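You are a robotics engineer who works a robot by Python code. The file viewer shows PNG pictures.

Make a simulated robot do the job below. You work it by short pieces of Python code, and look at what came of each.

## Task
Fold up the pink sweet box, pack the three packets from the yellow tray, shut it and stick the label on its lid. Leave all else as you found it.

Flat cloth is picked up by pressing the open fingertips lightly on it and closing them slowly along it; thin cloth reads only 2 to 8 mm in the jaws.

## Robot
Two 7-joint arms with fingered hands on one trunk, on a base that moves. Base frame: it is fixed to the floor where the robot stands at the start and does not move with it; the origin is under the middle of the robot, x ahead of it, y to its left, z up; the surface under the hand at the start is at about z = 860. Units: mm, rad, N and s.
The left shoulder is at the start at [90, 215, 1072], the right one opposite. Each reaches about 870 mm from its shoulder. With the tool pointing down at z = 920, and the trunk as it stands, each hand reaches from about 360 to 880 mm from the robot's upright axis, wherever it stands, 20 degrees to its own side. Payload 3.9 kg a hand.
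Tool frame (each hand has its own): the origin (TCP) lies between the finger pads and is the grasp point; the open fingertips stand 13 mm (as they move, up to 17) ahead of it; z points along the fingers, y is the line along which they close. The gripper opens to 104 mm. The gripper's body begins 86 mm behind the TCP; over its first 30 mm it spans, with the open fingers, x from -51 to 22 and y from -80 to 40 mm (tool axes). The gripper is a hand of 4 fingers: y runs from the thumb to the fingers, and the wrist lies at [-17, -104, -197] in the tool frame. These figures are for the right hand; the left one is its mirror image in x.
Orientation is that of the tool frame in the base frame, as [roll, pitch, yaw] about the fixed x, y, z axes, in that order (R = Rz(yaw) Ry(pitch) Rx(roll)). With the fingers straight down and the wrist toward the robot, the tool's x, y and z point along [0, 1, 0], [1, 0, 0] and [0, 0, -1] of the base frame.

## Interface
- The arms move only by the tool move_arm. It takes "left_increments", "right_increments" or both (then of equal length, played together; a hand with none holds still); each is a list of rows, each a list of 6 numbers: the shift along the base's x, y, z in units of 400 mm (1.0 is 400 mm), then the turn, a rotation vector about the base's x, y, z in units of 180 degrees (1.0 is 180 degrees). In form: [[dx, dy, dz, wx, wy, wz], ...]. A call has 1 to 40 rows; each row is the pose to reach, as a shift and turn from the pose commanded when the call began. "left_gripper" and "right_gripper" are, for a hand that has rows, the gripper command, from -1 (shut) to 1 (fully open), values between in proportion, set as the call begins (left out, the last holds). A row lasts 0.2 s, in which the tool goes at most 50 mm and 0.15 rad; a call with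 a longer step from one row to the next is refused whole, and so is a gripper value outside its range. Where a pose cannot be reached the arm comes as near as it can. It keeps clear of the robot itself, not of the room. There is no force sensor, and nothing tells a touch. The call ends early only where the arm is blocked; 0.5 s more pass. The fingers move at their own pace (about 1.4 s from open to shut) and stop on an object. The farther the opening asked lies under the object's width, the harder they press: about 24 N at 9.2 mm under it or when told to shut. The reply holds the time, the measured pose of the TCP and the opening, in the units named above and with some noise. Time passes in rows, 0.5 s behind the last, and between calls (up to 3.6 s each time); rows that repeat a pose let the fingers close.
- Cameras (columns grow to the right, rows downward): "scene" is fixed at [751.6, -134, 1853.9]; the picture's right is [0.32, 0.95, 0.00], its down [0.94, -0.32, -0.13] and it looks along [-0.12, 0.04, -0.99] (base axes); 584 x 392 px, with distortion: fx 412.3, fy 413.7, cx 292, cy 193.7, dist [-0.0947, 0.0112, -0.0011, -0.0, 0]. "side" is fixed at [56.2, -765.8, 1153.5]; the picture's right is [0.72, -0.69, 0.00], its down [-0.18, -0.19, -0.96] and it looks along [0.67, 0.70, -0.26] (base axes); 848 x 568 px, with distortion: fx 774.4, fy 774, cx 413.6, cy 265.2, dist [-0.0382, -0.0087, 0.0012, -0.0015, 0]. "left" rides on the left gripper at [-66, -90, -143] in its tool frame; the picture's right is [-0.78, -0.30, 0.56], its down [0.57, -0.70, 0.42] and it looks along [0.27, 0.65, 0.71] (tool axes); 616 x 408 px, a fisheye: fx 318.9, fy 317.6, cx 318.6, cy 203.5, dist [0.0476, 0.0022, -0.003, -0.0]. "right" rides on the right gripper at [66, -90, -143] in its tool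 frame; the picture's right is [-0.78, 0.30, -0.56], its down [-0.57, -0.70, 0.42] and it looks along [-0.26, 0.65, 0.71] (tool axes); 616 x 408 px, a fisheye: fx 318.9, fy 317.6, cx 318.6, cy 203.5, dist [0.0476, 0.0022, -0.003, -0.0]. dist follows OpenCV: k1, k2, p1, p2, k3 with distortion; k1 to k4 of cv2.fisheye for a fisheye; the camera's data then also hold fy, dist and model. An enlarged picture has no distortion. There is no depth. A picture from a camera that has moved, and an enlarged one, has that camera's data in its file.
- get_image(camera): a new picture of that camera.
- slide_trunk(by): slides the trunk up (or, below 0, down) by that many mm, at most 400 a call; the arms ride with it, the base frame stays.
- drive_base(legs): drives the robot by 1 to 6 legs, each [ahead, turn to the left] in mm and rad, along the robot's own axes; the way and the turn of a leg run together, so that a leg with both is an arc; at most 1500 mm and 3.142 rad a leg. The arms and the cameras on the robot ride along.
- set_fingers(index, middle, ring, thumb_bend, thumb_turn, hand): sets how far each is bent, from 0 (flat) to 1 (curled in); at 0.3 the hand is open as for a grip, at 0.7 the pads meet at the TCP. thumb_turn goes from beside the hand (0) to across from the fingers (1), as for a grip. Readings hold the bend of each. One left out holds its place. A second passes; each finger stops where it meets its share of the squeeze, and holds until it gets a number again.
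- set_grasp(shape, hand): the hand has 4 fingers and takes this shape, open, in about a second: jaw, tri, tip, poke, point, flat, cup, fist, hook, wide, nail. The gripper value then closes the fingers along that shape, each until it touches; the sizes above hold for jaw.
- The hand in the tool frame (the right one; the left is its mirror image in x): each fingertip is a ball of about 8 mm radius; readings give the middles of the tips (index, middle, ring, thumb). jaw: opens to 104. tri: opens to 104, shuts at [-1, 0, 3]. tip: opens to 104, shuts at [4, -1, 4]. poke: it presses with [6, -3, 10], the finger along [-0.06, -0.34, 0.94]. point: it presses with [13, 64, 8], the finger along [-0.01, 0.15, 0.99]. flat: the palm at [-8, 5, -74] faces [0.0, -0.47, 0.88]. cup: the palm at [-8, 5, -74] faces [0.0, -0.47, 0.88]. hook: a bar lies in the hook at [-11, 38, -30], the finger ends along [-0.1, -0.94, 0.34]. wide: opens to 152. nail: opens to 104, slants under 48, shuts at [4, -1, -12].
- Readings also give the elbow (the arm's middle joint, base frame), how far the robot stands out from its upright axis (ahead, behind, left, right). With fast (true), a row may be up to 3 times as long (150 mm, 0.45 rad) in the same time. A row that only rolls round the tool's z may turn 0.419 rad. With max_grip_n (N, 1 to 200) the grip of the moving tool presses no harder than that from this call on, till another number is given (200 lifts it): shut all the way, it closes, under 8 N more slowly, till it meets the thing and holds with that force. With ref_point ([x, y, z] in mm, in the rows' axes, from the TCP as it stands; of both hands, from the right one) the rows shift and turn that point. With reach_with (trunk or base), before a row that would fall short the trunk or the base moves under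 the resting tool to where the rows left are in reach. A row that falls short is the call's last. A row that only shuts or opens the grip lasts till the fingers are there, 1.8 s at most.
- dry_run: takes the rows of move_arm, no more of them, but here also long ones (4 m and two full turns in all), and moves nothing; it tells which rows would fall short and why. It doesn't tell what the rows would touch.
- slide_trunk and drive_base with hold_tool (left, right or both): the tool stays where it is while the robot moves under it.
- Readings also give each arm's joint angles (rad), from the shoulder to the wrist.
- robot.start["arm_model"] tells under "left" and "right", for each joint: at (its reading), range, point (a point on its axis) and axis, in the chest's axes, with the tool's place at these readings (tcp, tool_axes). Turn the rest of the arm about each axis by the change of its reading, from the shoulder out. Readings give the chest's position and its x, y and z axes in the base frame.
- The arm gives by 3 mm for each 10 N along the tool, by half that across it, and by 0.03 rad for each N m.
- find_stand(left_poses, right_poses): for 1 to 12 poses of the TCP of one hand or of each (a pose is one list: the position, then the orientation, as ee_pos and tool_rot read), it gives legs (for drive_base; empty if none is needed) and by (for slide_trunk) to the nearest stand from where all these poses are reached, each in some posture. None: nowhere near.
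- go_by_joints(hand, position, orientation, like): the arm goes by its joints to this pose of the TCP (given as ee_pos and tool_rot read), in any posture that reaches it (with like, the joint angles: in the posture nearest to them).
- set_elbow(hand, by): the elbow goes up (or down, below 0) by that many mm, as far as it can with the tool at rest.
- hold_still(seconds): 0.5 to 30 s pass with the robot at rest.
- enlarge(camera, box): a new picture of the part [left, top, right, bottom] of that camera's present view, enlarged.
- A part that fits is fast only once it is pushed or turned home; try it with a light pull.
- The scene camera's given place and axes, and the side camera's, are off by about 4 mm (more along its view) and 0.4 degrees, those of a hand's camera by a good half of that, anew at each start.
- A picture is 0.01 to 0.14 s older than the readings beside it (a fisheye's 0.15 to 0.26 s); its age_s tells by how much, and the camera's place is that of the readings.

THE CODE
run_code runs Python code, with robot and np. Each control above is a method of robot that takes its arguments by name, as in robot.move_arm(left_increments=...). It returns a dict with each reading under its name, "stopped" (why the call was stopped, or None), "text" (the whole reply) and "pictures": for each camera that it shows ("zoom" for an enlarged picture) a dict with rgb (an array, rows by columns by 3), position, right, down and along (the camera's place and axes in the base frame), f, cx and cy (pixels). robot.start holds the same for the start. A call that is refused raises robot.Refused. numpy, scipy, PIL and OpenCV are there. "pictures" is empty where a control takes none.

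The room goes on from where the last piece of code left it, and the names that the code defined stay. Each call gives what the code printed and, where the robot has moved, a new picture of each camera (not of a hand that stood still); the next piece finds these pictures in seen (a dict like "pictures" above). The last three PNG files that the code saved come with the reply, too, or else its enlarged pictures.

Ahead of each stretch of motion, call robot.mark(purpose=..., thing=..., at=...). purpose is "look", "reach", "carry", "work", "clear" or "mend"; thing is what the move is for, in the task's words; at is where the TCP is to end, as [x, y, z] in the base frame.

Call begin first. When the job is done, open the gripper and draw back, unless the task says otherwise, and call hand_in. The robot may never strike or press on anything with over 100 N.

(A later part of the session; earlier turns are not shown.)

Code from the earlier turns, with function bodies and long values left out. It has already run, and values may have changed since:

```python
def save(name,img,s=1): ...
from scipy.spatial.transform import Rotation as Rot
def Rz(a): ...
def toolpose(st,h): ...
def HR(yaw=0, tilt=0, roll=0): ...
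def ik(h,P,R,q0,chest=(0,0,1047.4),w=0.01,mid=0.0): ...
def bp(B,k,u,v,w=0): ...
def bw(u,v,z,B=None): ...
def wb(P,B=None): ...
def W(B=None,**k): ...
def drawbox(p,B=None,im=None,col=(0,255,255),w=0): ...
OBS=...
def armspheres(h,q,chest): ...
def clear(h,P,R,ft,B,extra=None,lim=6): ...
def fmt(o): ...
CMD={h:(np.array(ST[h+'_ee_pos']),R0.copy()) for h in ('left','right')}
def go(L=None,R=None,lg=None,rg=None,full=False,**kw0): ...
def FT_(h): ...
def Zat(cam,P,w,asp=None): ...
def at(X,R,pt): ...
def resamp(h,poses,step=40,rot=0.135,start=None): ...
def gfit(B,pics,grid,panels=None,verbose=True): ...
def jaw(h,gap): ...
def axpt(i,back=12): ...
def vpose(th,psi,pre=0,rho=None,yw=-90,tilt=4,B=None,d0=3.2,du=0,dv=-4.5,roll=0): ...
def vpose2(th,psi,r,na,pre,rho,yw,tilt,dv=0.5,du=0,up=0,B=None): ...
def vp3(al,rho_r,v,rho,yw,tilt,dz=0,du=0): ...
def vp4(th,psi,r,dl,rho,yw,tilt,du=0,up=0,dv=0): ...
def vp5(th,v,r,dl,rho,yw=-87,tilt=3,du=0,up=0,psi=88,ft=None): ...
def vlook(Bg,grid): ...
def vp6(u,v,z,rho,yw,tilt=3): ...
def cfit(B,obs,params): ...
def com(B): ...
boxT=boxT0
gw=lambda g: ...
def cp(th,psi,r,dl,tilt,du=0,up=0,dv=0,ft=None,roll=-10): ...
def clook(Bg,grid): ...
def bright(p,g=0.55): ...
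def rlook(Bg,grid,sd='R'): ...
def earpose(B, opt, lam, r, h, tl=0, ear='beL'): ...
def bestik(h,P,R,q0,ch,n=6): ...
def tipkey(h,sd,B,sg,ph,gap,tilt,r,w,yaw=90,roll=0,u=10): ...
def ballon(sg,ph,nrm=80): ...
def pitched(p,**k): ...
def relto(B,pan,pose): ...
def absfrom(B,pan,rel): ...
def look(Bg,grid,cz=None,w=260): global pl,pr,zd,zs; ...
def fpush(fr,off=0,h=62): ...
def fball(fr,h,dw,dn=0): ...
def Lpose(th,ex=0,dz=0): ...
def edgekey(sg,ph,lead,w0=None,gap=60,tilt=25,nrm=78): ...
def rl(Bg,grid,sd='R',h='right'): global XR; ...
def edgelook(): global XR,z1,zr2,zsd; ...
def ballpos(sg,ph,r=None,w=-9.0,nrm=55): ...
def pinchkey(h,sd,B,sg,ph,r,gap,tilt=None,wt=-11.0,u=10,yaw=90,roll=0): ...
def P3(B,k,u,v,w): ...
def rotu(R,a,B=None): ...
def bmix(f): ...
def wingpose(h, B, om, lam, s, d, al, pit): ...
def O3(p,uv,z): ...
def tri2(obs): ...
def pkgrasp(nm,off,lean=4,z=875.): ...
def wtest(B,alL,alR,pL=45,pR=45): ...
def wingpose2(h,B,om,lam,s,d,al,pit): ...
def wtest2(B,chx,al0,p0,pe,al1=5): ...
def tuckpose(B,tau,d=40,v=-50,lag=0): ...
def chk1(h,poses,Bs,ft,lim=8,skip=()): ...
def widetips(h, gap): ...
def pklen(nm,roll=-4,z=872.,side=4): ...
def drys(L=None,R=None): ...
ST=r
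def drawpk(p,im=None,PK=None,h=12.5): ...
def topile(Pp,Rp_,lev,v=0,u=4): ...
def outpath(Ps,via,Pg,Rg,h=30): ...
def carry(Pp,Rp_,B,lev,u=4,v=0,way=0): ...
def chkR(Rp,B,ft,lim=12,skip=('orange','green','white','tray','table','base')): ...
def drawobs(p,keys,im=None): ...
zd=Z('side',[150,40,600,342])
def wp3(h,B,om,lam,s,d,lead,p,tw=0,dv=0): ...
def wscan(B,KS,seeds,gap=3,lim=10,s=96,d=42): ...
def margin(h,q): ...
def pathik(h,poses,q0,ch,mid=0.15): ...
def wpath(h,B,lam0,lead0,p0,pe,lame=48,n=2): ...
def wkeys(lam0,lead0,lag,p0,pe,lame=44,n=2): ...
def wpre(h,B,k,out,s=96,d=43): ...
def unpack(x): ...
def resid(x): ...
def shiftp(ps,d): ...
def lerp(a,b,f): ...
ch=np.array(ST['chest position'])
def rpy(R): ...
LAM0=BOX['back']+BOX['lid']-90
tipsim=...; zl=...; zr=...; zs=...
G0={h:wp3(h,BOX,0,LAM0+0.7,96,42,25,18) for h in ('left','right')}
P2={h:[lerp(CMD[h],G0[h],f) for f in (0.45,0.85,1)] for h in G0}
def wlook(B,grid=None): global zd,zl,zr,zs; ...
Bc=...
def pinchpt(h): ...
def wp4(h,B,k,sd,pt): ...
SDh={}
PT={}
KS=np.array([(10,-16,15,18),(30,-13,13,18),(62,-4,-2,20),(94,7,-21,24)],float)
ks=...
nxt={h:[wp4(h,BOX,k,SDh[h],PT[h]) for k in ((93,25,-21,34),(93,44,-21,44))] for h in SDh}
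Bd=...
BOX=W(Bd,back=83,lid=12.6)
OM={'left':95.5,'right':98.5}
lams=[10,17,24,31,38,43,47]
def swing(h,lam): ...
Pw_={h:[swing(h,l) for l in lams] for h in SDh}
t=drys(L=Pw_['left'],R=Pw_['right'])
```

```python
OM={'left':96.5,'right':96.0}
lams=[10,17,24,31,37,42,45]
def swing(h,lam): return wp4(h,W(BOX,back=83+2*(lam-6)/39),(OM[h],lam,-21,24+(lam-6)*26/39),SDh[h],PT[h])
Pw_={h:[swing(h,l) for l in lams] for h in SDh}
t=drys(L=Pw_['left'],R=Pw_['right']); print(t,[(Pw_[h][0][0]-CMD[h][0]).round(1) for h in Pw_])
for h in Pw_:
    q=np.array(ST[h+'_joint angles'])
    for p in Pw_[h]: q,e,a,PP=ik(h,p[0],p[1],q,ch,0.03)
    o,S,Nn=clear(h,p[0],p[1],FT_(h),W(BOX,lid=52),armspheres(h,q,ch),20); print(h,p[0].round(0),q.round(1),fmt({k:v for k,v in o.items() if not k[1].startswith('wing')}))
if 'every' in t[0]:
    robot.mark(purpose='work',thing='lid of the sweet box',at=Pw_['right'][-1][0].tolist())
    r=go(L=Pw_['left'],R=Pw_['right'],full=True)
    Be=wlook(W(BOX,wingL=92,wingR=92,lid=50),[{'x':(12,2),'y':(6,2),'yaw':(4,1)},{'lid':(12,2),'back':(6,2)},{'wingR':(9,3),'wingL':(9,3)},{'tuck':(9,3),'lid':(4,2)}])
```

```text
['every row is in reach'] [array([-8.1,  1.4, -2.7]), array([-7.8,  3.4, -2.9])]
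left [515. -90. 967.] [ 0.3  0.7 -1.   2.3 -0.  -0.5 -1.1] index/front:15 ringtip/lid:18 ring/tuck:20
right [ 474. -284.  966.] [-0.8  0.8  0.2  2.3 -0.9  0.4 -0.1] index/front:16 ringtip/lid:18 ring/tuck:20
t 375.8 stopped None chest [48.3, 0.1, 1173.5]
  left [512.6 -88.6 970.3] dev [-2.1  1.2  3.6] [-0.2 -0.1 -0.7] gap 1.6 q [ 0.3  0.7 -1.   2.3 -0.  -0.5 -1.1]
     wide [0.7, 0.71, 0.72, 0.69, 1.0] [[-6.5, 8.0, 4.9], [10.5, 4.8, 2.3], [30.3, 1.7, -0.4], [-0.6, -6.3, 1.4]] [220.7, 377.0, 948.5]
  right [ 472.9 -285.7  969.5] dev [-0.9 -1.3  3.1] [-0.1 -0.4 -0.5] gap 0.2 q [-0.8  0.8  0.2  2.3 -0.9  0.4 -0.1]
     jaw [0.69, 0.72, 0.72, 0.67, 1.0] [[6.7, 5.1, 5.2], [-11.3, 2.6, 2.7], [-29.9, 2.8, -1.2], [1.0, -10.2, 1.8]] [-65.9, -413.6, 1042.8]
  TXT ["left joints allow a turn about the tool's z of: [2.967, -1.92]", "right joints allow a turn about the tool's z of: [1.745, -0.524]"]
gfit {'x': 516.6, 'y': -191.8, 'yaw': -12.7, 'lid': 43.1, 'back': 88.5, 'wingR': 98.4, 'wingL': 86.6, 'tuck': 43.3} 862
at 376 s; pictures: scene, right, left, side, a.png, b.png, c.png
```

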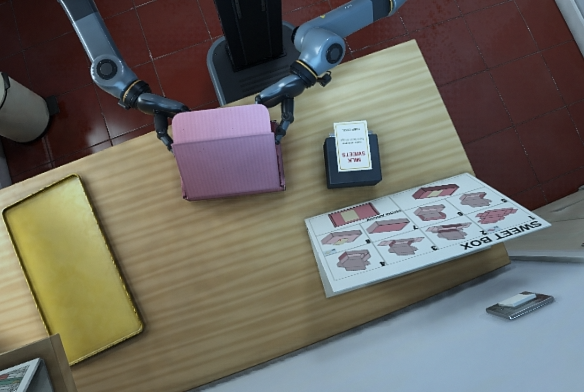

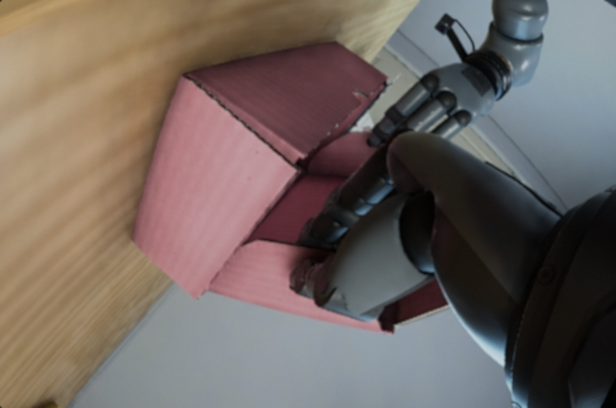

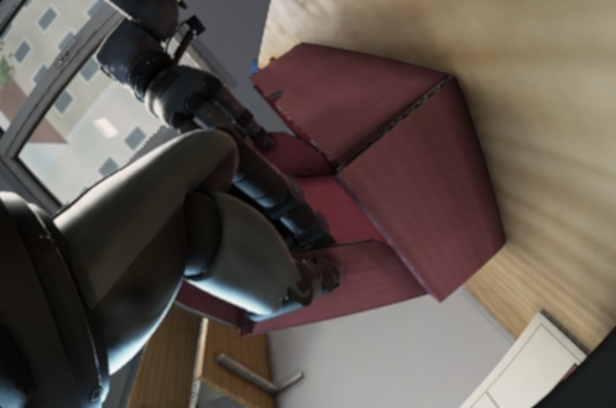

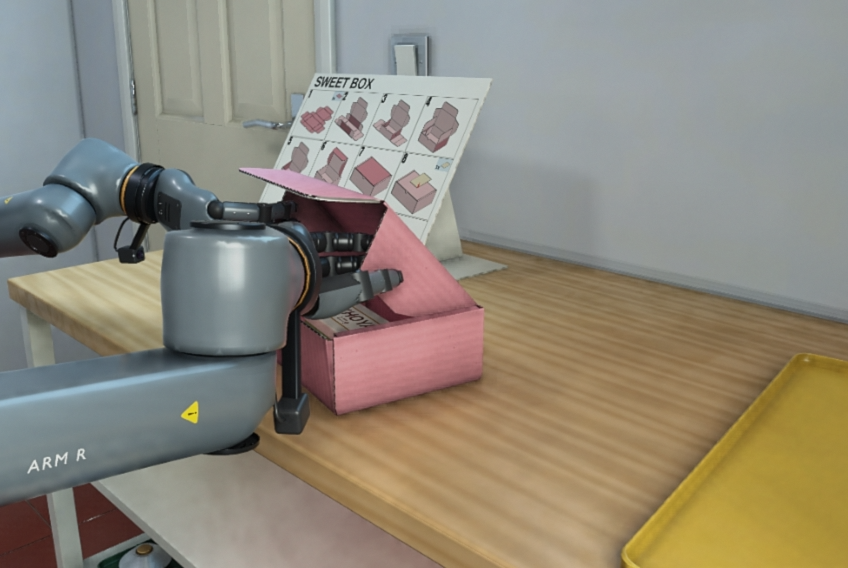

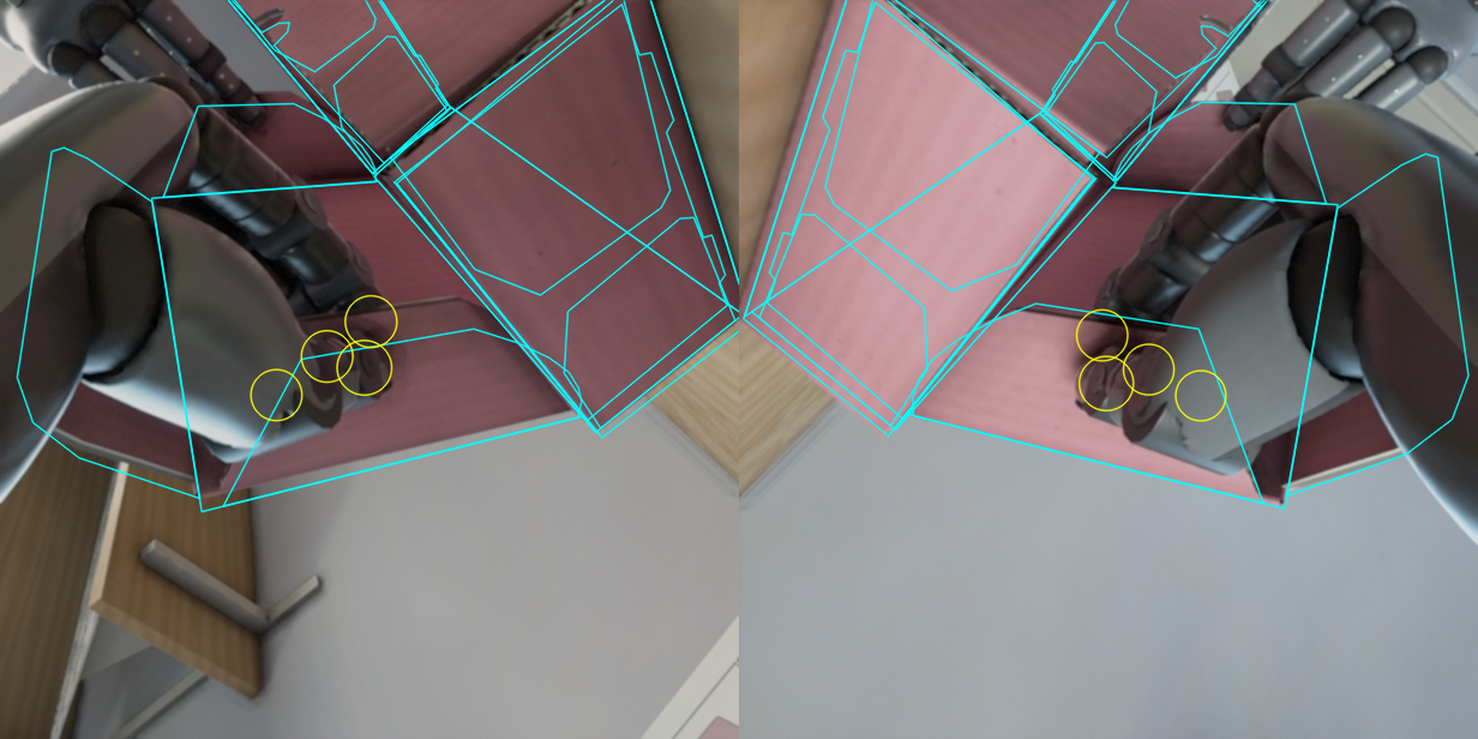

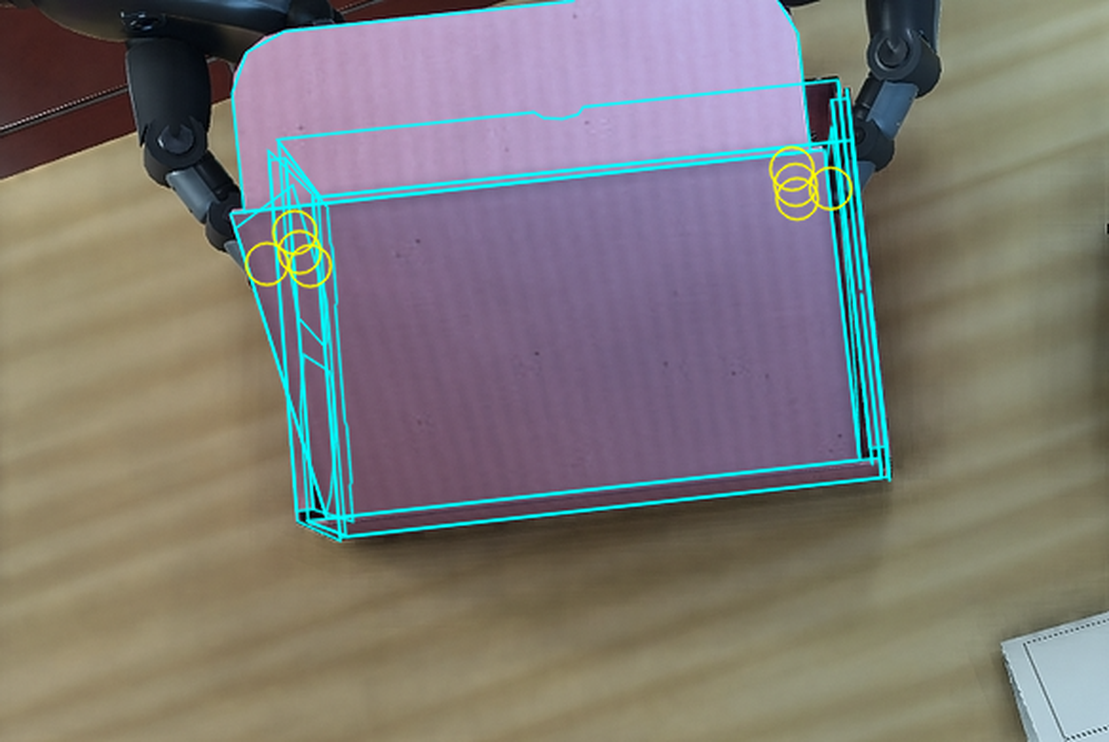

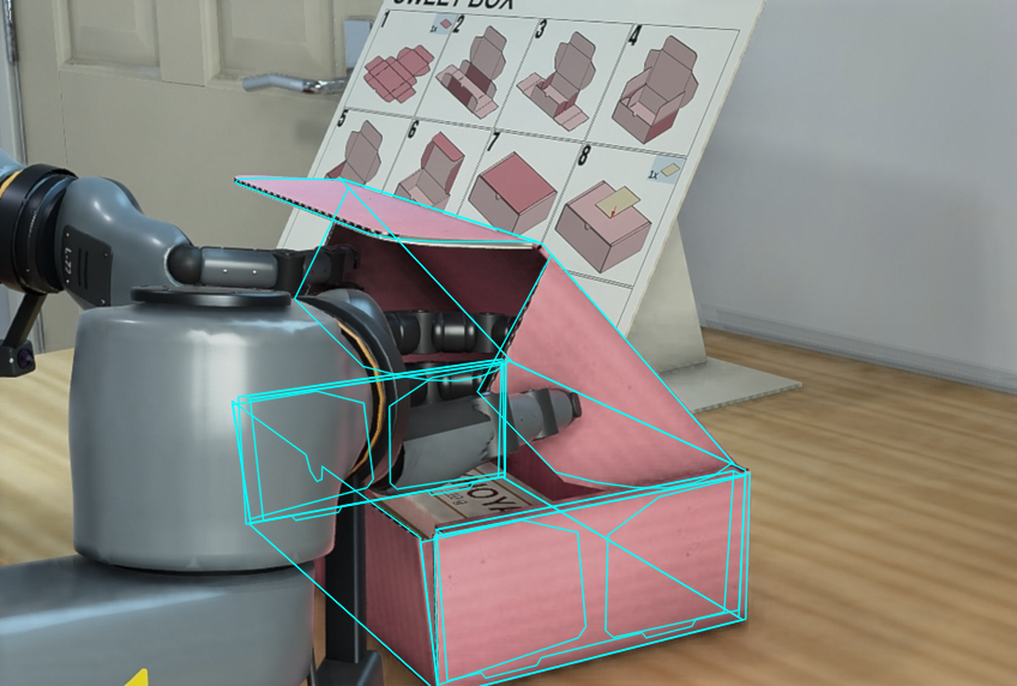

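```python
BOX=W(Be,wingL=92,wingR=92,back=87,lid=44.6)
def lidB(B,lam,tau): return W(B,lid=lam+90-B['back'],tuck=tau)
def tuckhand(B,lam,tau,d,gap,v=0,tilt=None,lift=0):
    # left thumb ball on the tuck's outer face at d; fingers on the lid (tilt solved) unless tilt given
    Bk=lidB(B,lam,tau); ft=jaw('left',gap); T=boxT(Bk)
    X=bp(Bk,'tuck',287.5+d,v,-(1.5+8.2)); Rl,tl=T['lid']
    def f(t):
        P,R=at(X,HR(B['yaw'],t,0),ft[3]); w=((P+ft[:3]@R.T-tl)@Rl)[:,2]; return (-w).min()-(1.5+7.8)-lift
    if tilt is None:
        from scipy.optimize import brentq
        tilt=brentq(f,-40,75)
    P,R=at(X,HR(B['yaw'],tilt,0),ft[3]); s=((P+R@ft[1]-tl)@Rl)[0]-143
    return (P,R),Bk,tilt,s,f(tilt)+lift
q=np.array([.9,.5,-1.,1.8,.9,-1.5,-.5])
for gap in (46,54):
  for lam,tau in ((47,44),(49,60),(52,80),(56,100),(62,103),(69,102)):
    p,Bk,tilt,s,c=tuckhand(BOX,lam,tau,41,gap)
    Q,E=pathik('left',[p],q,ch); q=Q[0]
    o,S,Nn=clear('left',p[0],p[1],jaw('left',gap),Bk,armspheres('left',q,ch),4)
    tip=wb(bp(Bk,'tuck',350,0,0))
    print(gap,lam,tau,'tilt',round(tilt),'s',round(s),p[0].round(0),round(E),q.round(1),'tip',tip.round(0),fmt(o))
```

```text
46 47 44 tilt -11 s 127 [ 480. -184. 1035.] 0 [ 1.2  0.  -0.9  1.8  0.7 -2.   1.3] tip [ -91.    0. 1028.] thumbtip/tuck:-0 indextip/lid:0 middletip/lid:1 ringtip/lid:4
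46 49 60 tilt 1 s 126 [ 476. -183. 1025.] 0 [ 1.   0.  -1.   1.9  0.3 -2.   1.3] tip [ -91.    0. 1005.] thumbtip/tuck:-0 indextip/lid:0 middletip/lid:1 ringtip/lid:3
46 52 80 tilt 15 s 122 [ 474. -182. 1010.] 0 [ 0.9 -0.  -1.1  2.  -0.1 -1.9  1.2] tip [-83.  -0. 978.] thumbtip/tuck:-0 indextip/lid:0 middletip/lid:1 ringtip/lid:3
46 56 100 tilt 24 s 112 [ 477. -183.  993.] 0 [ 0.7 -0.  -1.2  1.9 -0.4 -1.7  1.1] tip [-68.  -0. 954.] thumbtip/tuck:-0 indextip/lid:0 middletip/lid:1 ringtip/lid:3
46 62 103 tilt 30 s 110 [ 473. -182.  980.] 0 [ 0.5 -0.  -1.3  1.9 -0.6 -1.6  1.1] tip [-66.  -0. 938.] thumbtip/tuck:-0 indextip/lid:0 middletip/lid:1 ringtip/lid:3
46 69 102 tilt 37 s 111 [ 468. -181.  965.] 0 [ 0.3 -0.  -1.3  1.9 -0.9 -1.4  1.1] tip [-67.   0. 920.] thumbtip/tuck:-0 indextip/lid:0 middletip/lid:1 ringtip/lid:3
54 47 44 tilt -15 s 118 [ 483. -184. 1031.] 47 [ 0.8 -0.4 -0.7  1.6  0.  -2.   0.8] tip [ -91.    0. 1028.] thumbtip/tuck:-0 indextip/lid:0 middletip/lid:1 ringtip/lid:4
54 49 60 tilt -4 s 116 [ 480. -184. 1021.] 9 [ 0.7 -0.4 -0.8  1.7 -0.2 -2.   0.8] tip [ -91.    0. 1005.] thumbtip/tuck:-0 indextip/lid:0 middletip/lid:1 ringtip/lid:4
54 52 80 tilt 7 s 110 [ 479. -183. 1006.] 0 [ 0.6 -0.3 -1.   1.8 -0.3 -1.9  0.9] tip [-83.  -0. 978.] thumbtip/tuck:-0 indextip/lid:0 middletip/lid:1 ringtip/lid:3
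54 56 100 tilt 15 s 100 [ 483. -184.  990.] 0 [ 0.5 -0.2 -1.1  1.9 -0.4 -1.7  0.9] tip [-68.  -0. 954.] thumbtip/tuck:-0 indextip/lid:0 middletip/lid:1 ringtip/lid:3
54 62 103 tilt 21 s 98 [ 479. -184.  977.] 0 [ 0.4 -0.2 -1.1  1.9 -0.6 -1.6  0.9] tip [-66.  -0. 938.] thumbtip/tuck:-0 indextip/lid:0 middletip/lid:1 ringtip/lid:3
54 69 102 tilt 28 s 98 [ 474. -182.  963.] 0 [ 0.3 -0.1 -1.2  1.9 -0.7 -1.5  1. ] tip [-67.   0. 920.] thumbtip/tuck:-0 indextip/lid:0 middletip/lid:1 ringtip/lid:3
at 376 s; pictures: none, as the robot has not moved
```

```python
S5={h:[swing(h,48),swing(h,50)] for h in SDh}
B47=lidB(BOX,47,44); eu_=Rz(np.radians(BOX['yaw']))@np.array([1.,0,0]); ev_=Rz(np.radians(BOX['yaw']))@np.array([0,1.,0])
GAP=50
T0,_,_,_,c=tuckhand(BOX,47,44,41,GAP,tilt=16); print('finger lift',c)
P,R=S5['left'][-1]; top=(T0[0]+[0,0,14],T0[1])
a=(P-eu_*40+ev_*6+[0,0,3],R); b=(P-eu_*48+ev_*70+[0,0,12],lerp((P,R),top,0.08)[1]); c_=(P-eu_*45+ev_*95+[0,0,75],lerp((P,R),top,0.35)[1]); d_=(top[0]+ev_*95+[0,0,30],lerp((P,R),top,0.7)[1]); e_=(top[0]+ev_*25+[0,0,14],lerp((P,R),top,0.93)[1])
Lp=[(P,R)]*3+resamp('left',[a,b,c_,d_,e_,top],start=(P,R),step=42,rot=0.145)
print(len(Lp),drys(L=S5['left']+Lp+[T0],R=S5['right']))
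chk1('left',Lp[3:],B47,jaw('left',GAP),lim=16)
# right hand behind the box
def backstop(B,pit=95,z=903,clearance=0.,gap=90,v=0):
    ft=jaw('right',gap); R=HR(B['yaw']+90-6,0,pit-90)
    Rl,tl=boxT(B)['back']; X=bw(95,v,z,B)
    for i in range(3):
        w=-((X+ft@R.T-tl)@Rl)[:,2]-1.5-8; X=X-eu_*(w.min()-clearance)
    return (X,R),w
for pit in (90,84):
    BS,w=backstop(B47,pit); print(pit,BS[0].round(0),BS[1][:,2].round(2),w.round(1))
    for sd in ([0,1.2,0,1.4,-1.5,1.4,.7],):
        Q,E=pathik('right',[BS],sd,ch); o,S,Nn=clear('right',BS[0],BS[1],jaw('right',90),B47,armspheres('right',Q[0],ch),8); print(Q.round(1),round(E),fmt(o))
```

```text
finger lift 24.429768928835646
20 ['left hand would fall short: row 12, 13, 14, 15, 16, 17, 18, 19, 20, 21, 22 (row 12: joint 3, 4 at its end (1 is at the shoulder); short by 14.0 mm and']
0 [476. -74. 961.]  index/front:5 indextip/front:12 
1 [479. -36. 966.]  middletip/wingL:14 index/front:14 indextip/rimL:14 indextip/inL:14 index/rimL:14 index/inL:14 indextip/sideL:14 index/sideL:14 
2 [482.  -8. 975.]   
3 [484.  -2. 990.]   
4 [ 486.    4. 1005.]   
5 [ 488.    9. 1020.] IK!4,0.01  
6 [ 490.   12. 1034.] IK!15,0.02  
7 [ 492.   -8. 1045.] IK!20,0.02  
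8 [ 494.  -27. 1057.] IK!19,0.01  
9 [ 496.  -46. 1068.] IK!11,0.01  
10 [ 498.  -65. 1079.]   
11 [ 500.  -85. 1090.]   
12 [ 498. -104. 1091.]   
13 [ 493. -123. 1087.]   
14 [ 489. -142. 1082.]   
15 [ 485. -161. 1077.]   
16 [ 480. -184. 1064.]  thumbtip/tuck:14 
q [ 2.9  0.3 -2.1  2.2  1.3 -0.7  2.4]
90 [ 605. -212.  903.] [ 0.  0. -1.] [ 0.  21.5 45.1  0. ]
[[ 0.6  1.1 -0.6  1.5 -1.4  1.2  2.1]] 0 thumb/lid:-6 thumb/back:-6 index/back:-4 index/lid:-4 thumbtip/back:-0 indextip/back:1
84 [ 605. -212.  903.] [ 0.1 -0.  -1. ] [ 0.3 21.5 44.6  0. ]
[[ 0.6  1.1 -0.6  1.6 -1.4  1.1  2.1]] 0 thumb/lid:-9 thumb/back:-9 index/back:-7 index/lid:-7 thumbtip/back:-0 indextip/back:1
at 376 s; pictures: scene, side
```

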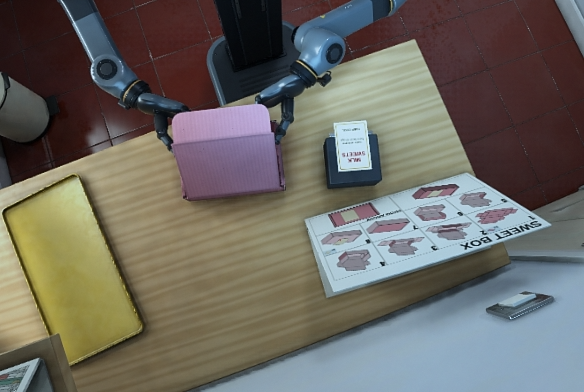

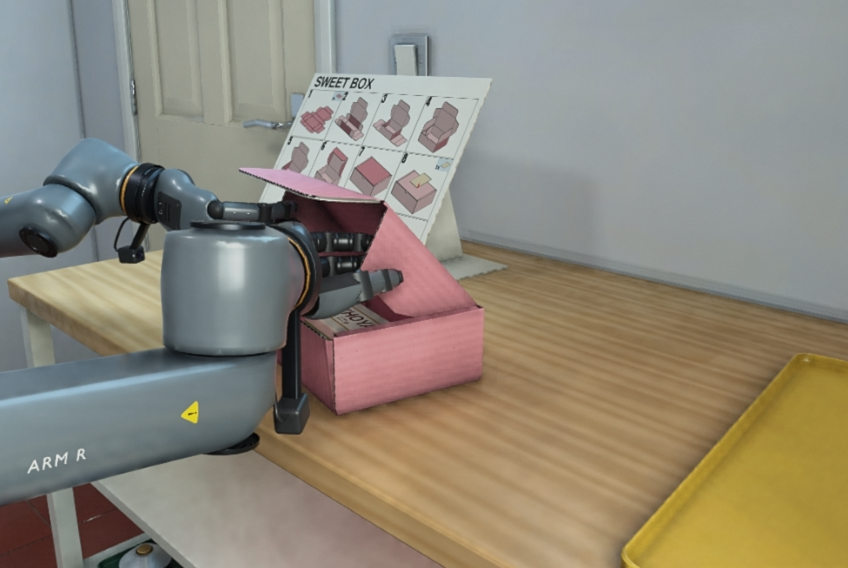

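```python
P,R=S5['left'][-1]
def mkL(uu,vv,f1,f2,z2=1045):
    a=(P-eu_*38+ev_*8+[0,0,8],R); b=(P-eu_*42+ev_*72+[0,0,18],lerp((P,R),top,0.04)[1])
    c_=(bw(uu,vv,z2,B47),lerp((P,R),top,f1)[1]); d_=(bw(uu*0.6-15,vv-85,1090,B47),lerp((P,R),top,f2)[1]); e_=(top[0]+ev_*22+eu_*6+[0,0,14],lerp((P,R),top,0.93)[1])
    return [(P,R)]*3+resamp('left',[a,b,c_,d_,e_,top],start=(P,R),step=42,rot=0.145)
TK=[tuckhand(BOX,l,t,41,GAP,tilt=ti)[0] for l,t,ti in ((47,44,16),(52,80,22),(58,102,26),(69,102,33))]
for arg in ((-10,190,.25,.6),(10,195,.3,.6),(30,195,.3,.65),(10,200,.45,.75),(40,200,.4,.7)):
    Lp=mkL(*arg); print(arg,len(Lp),drys(L=S5['left']+Lp,R=S5['right'])[0][:110],'|',drys(L=S5['left']+Lp+TK,R=S5['right'])[0][:110])
```

```text
(-10, 190, 0.25, 0.6) 20 every row is in reach | every row is in reach
(10, 195, 0.3, 0.6) 20 every row is in reach | every row is in reach
(30, 195, 0.3, 0.65) 20 every row is in reach | every row is in reach
(10, 200, 0.45, 0.75) 20 every row is in reach | every row is in reach
(40, 200, 0.4, 0.7) 20 every row is in reach | every row is in reach
at 376 s; pictures: scene, side
```

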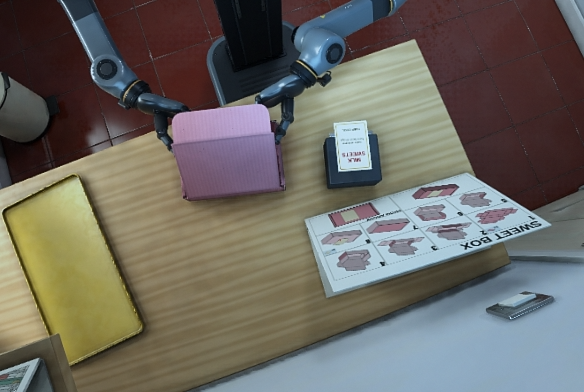

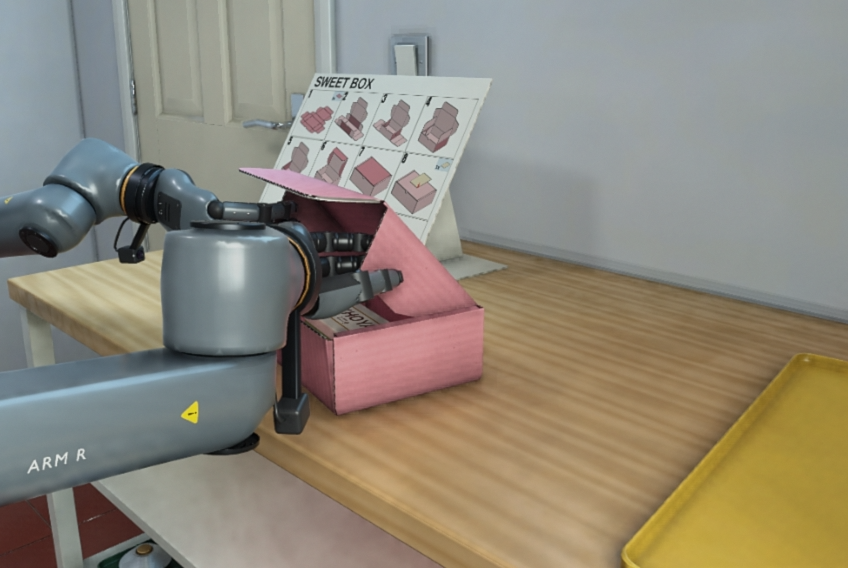

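```python
Lp=mkL(10,195,.3,.6)
chk1('left',Lp[3:],B47,jaw('left',GAP),lim=16)
r=go(L=S5['left'],R=S5['right'])
robot.mark(purpose='clear',thing='left wing of the lid',at=Lp[4][0].tolist())
r=go(L=Lp[:5],lg=gw(GAP),full=True)
Bf=wlook(W(B47),[{'x':(6,2),'y':(6,2),'yaw':(3,1)},{'lid':(8,2),'back':(4,2)},{'tuck':(6,3),'lid':(4,2)}])
zl=Zat('left',bp(Bf,'wingL',190,150),200); save('c.png',bright(zl,.6)['rgb'],1.3)
```

```text
0 [478. -71. 966.]  index/front:10 
1 [484. -31. 972.]  middletip/wingL:15 
2 [497.  -8. 984.]   
3 [ 518.   -7. 1001.]   
4 [ 539.   -6. 1019.]   
5 [ 560.   -4. 1037.]   
6 [ 565.  -13. 1050.]   
7 [ 557.  -31. 1060.]   
8 [ 548.  -48. 1070.]   
9 [ 540.  -65. 1080.]   
10 [ 532.  -83. 1090.]   
11 [ 523.  -99. 1088.]   
12 [ 515. -115. 1085.]   
13 [ 507. -132. 1083.]   
14 [ 498. -148. 1080.]   
15 [ 490. -164. 1077.]   
16 [ 480. -184. 1064.]  thumbtip/tuck:14 
q [ 0.6 -0.4 -0.9  1.9 -0.5 -1.8  0.7]
t 376.7 stopped None chest [48.8, -0.5, 1174.2]
  left [511.5 -87.8 962.2] dev [-1.2  0.6  4.5] [-0.2  0.1 -0.8] gap 1.8 q [ 0.2  0.7 -1.   2.3 -0.1 -0.4 -1.1]
  right [ 470.7 -285.3  960.9] dev [-0.2 -2.5  3.3] [ 0.1 -0.3 -0.5] gap 0.2 q [-0.8  0.7  0.1  2.3 -0.9  0.4 -0.2]
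  TXT ["left joints allow a turn about the tool's z of: [2.793, -2.094]", "right joints allow a turn about the tool's z of: [1.745, -0.524]"]
t 379.2 stopped None chest [48.7, -0.5, 1174.0]
  left [482.3 -29.1 974.9] dev [-1.8  1.8  2.7] [ 0.3 -0.2 -0.8] gap 49.1 q [ 0.1  0.9 -0.9  2.5 -0.1 -0.4 -1. ]
     wide [0.51, 0.51, 0.51, 0.51, 1.0] [[-9.9, 32.1, 4.3], [11.0, 31.6, 4.2], [31.5, 33.2, -0.3], [-0.1, -33.7, 3.0]] [161.5, 427.4, 971.0]
  right [ 470.2 -283.7  959.1] dev [-0.7 -0.9  1.5] [ 0.1 -0.2 -0.4] gap 0.2 q [-0.8  0.7  0.1  2.3 -0.9  0.4 -0.2]
     jaw [0.69, 0.72, 0.72, 0.67, 1.0] [[7.3, 4.3, 4.8], [-11.3, 2.6, 2.7], [-29.9, 2.8, -1.2], [-0.6, -11.1, 1.9]] [-67.6, -399.3, 1028.9]
  TXT ["left joints allow a turn about the tool's z of: [0.349, -2.269]"]
gfit {'x': 519.0, 'y': -187.5, 'yaw': -12.9, 'lid': 51.3, 'back': 87.0, 'tuck': 41.0} 788
at 379 s; pictures: scene, right, left, side, a.png, b.png, c.png
```

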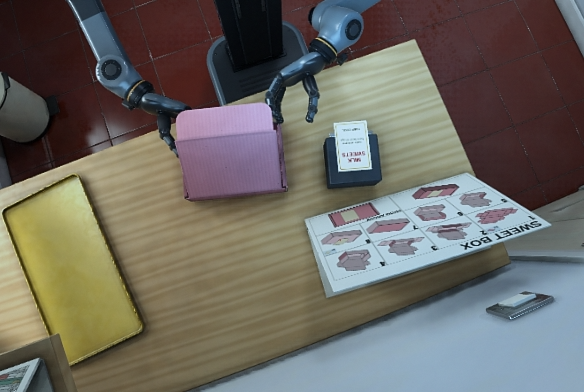

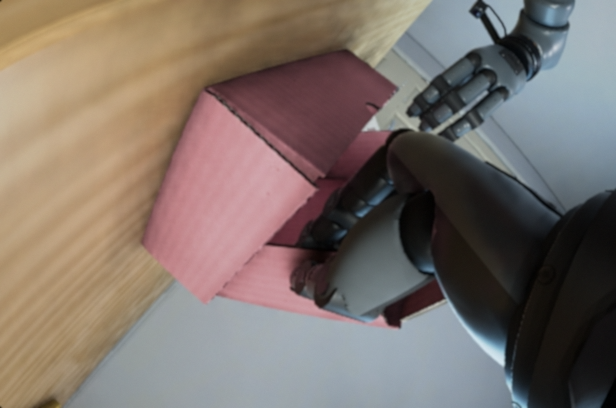

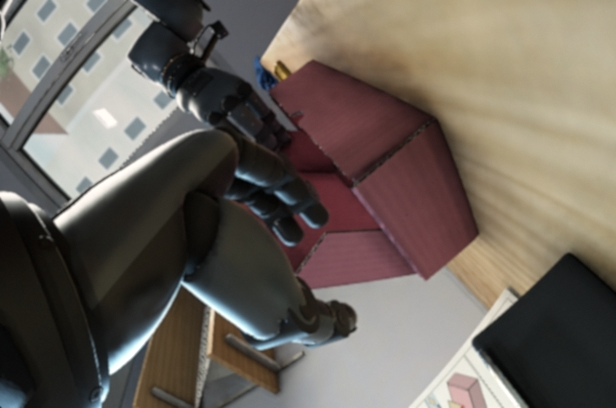

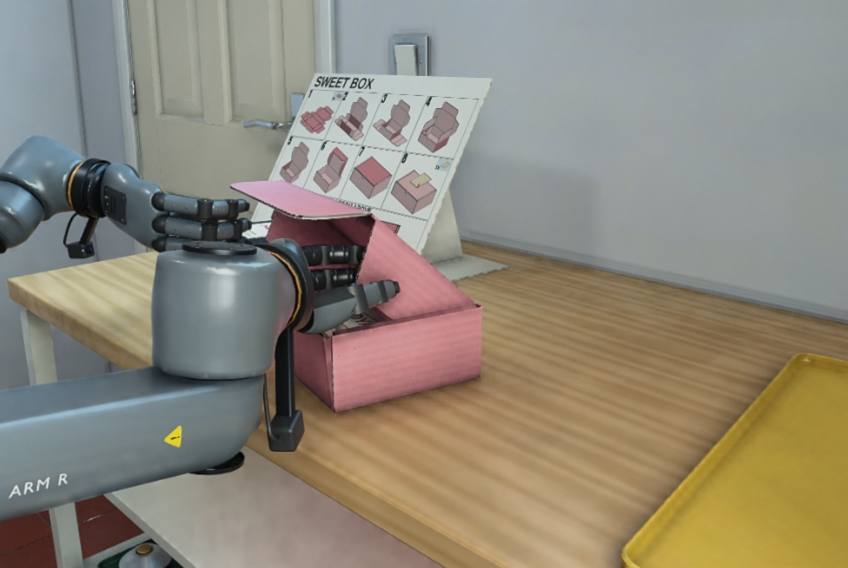

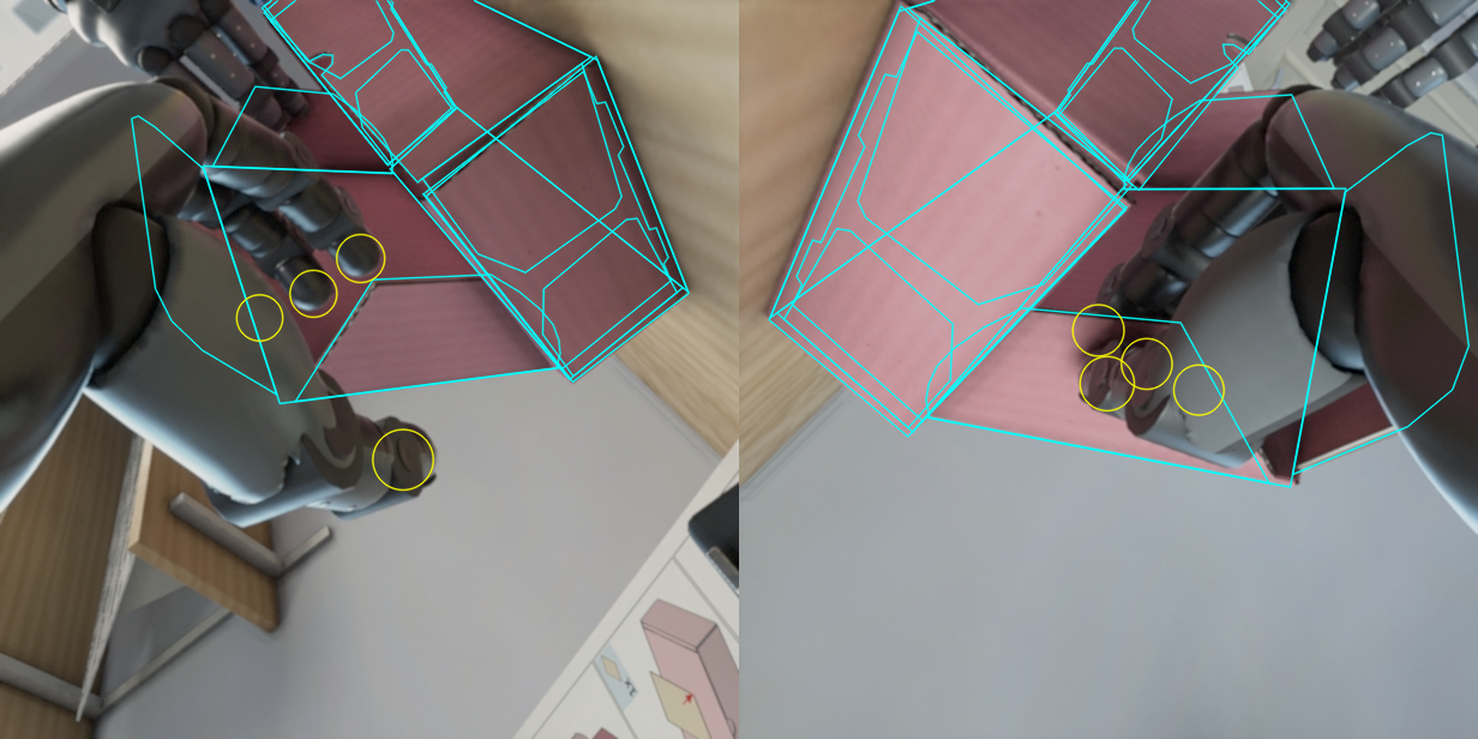

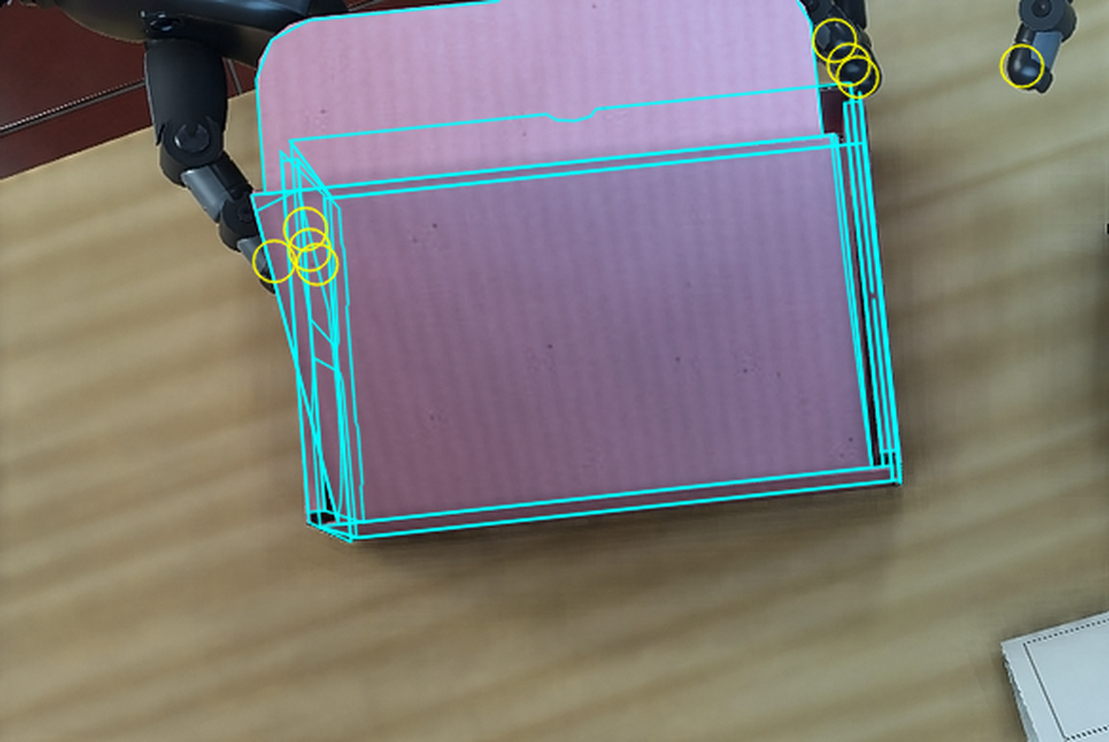

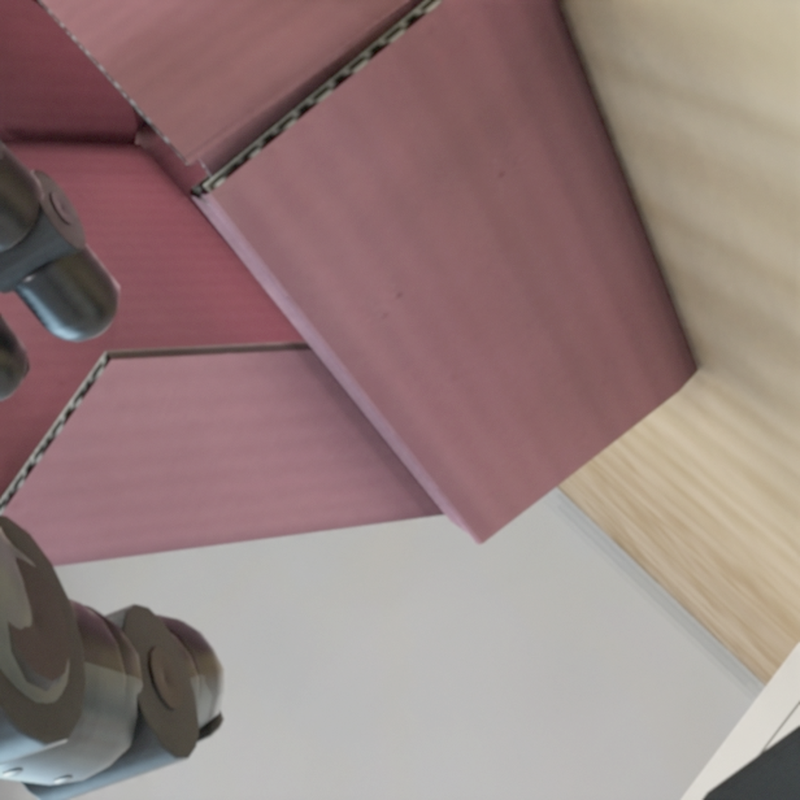

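```python
BOX=dict(Bf); eu_=Rz(np.radians(BOX['yaw']))@np.array([1.,0,0]); ev_=Rz(np.radians(BOX['yaw']))@np.array([0,1.,0])
OBS['pile']=(bw(-1,-8,883.5),Rz(np.radians(BOX['yaw'])),np.array([29,65,20.5]))
T0=tuckhand(BOX,48.3,46,41,GAP,tilt=16)[0]; top=(T0[0]+[0,0,18],T0[1])
cur=CMD['left']
c_=(bw(8,195,1045),lerp(cur,top,0.28)[1]); d_=(bw(-8,110,1092),lerp(cur,top,0.6)[1]); e_=(top[0]+ev_*22+eu_*6+[0,0,14],lerp(cur,top,0.93)[1])
b_=(cur[0]+ev_*22+eu_*6+[0,0,12],lerp(cur,top,0.04)[1])
Lp=resamp('left',[b_,c_,d_,e_,top],step=42,rot=0.145)+[(T0[0]+[0,0,6],T0[1]),T0]
TK=[tuckhand(BOX,l,t,41,GAP,tilt=ti)[0] for l,t,ti in ((52,80,22),(58,102,26),(69,102,33))]
t=drys(L=Lp); print(len(Lp),t,drys(L=Lp+TK))
chk1('left',Lp,BOX,jaw('left',GAP),lim=16)
```

```text
17 ['every row is in reach'] ['every row is in reach']
0 [502. -10. 990.]  ring/tuck:14 
1 [ 523.   -6. 1007.]   
2 [ 544.   -3. 1024.]   
3 [ 566.   -0. 1041.]   
4 [ 565.  -12. 1053.]   
5 [ 558.  -29. 1062.]   
6 [ 550.  -45. 1072.]   
7 [ 543.  -62. 1082.]   
8 [ 536.  -78. 1092.]   
9 [ 527.  -94. 1089.]   
10 [ 517. -111. 1086.]   
11 [ 508. -127. 1083.]   
12 [ 499. -143. 1080.]   
13 [ 490. -159. 1077.]   
14 [ 479. -179. 1063.]  thumbtip/tuck:14 
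15 [ 479. -179. 1051.]  thumbtip/tuck:2 thumb/tuck:7 
16 [ 479. -179. 1045.]  thumbtip/tuck:-4 thumb/tuck:1 
q [ 0.5 -0.3 -1.   1.9 -0.5 -1.8  0.7]
at 379 s; pictures: scene, side
```

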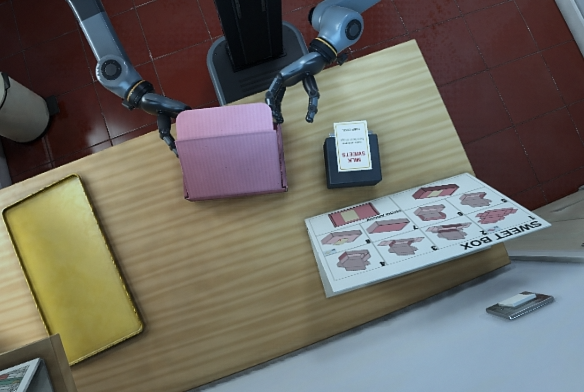

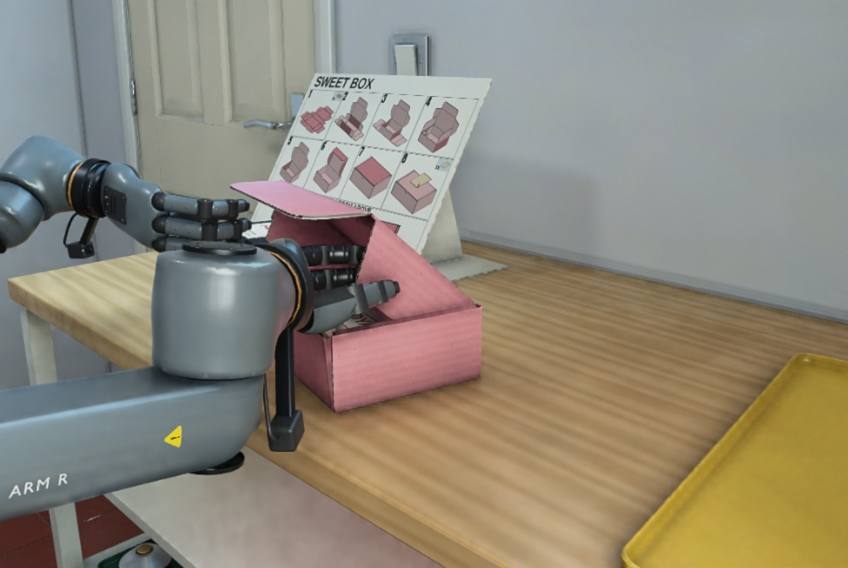

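```python
Lp[0]=(Lp[0][0]+ev_*4,Lp[0][1]); Lp[1]=(Lp[1][0]+ev_*4,Lp[1][1])
robot.mark(purpose='reach',thing='tuck flap of the lid',at=T0[0].tolist())
r=go(L=Lp,full=True)
def tlook(B,grid=None):
    global zl,zr,zs,zd
    zl=Zat('left',bp(B,'tuck',320,0),420); zr=Zat('right',bp(B,'tuck',300,-60),420); zs=Zat('scene',bw(10,0,960,B),190); zd=Zat('side',bw(0,0,950,B),400)
    if grid: B=gfit(B,[zs,zd,zl,zr],grid)
    save('a.png',np.hstack([tipsim(zl,'left',drawbox(bright(zl,.7),B)),tipsim(zr,'right',drawbox(bright(zr,.7),B))]),1.2)
    save('b.png',tipsim(zs,'left',tipsim(zs,'right',drawbox(zs,B))),1.6); save('c.png',tipsim(zd,'left',drawbox(zd,B)),1.3)
    return B
Bg=tlook(W(BOX,tuck=46),[{'x':(4,2),'y':(4,2),'yaw':(2,1)},{'lid':(6,2),'tuck':(10,2)}])
```

```text
t 383.5 stopped None chest [48.4, -0.9, 1174.0]
  left [ 479.  -177.6 1046.6] dev [-0.4  1.   1.4] [-0.1 -0.5 -0.3] gap 49.0 q [ 0.8 -0.1 -1.   1.9 -0.2 -1.9  1. ]
     wide [0.51, 0.51, 0.51, 0.51, 1.0] [[-9.9, 32.1, 4.3], [11.2, 33.9, 4.0], [31.5, 33.2, -0.3], [-0.1, -33.7, 3.0]] [325.2, 138.3, 976.7]
  right [ 470.3 -283.8  958.4] dev [-0.6 -1.   0.8] [ 0.1 -0.2 -0.3] gap 0.2 q [-0.8  0.7  0.1  2.3 -0.9  0.4 -0.2]
     jaw [0.69, 0.72, 0.72, 0.68, 1.0] [[7.3, 4.3, 4.8], [-11.3, 2.6, 2.7], [-29.9, 2.8, -1.2], [-0.3, -10.8, 3.1]] [-67.6, -399.3, 1028.9]
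  TXT ["left joints allow a turn about the tool's z of: [4.538, -0.175]"]
gfit {'x': 519.8, 'y': -186.9, 'yaw': -12.9, 'lid': 52.0, 'tuck': 45.2} 773
at 384 s; pictures: scene, left, side, a.png, b.png, c.png
```

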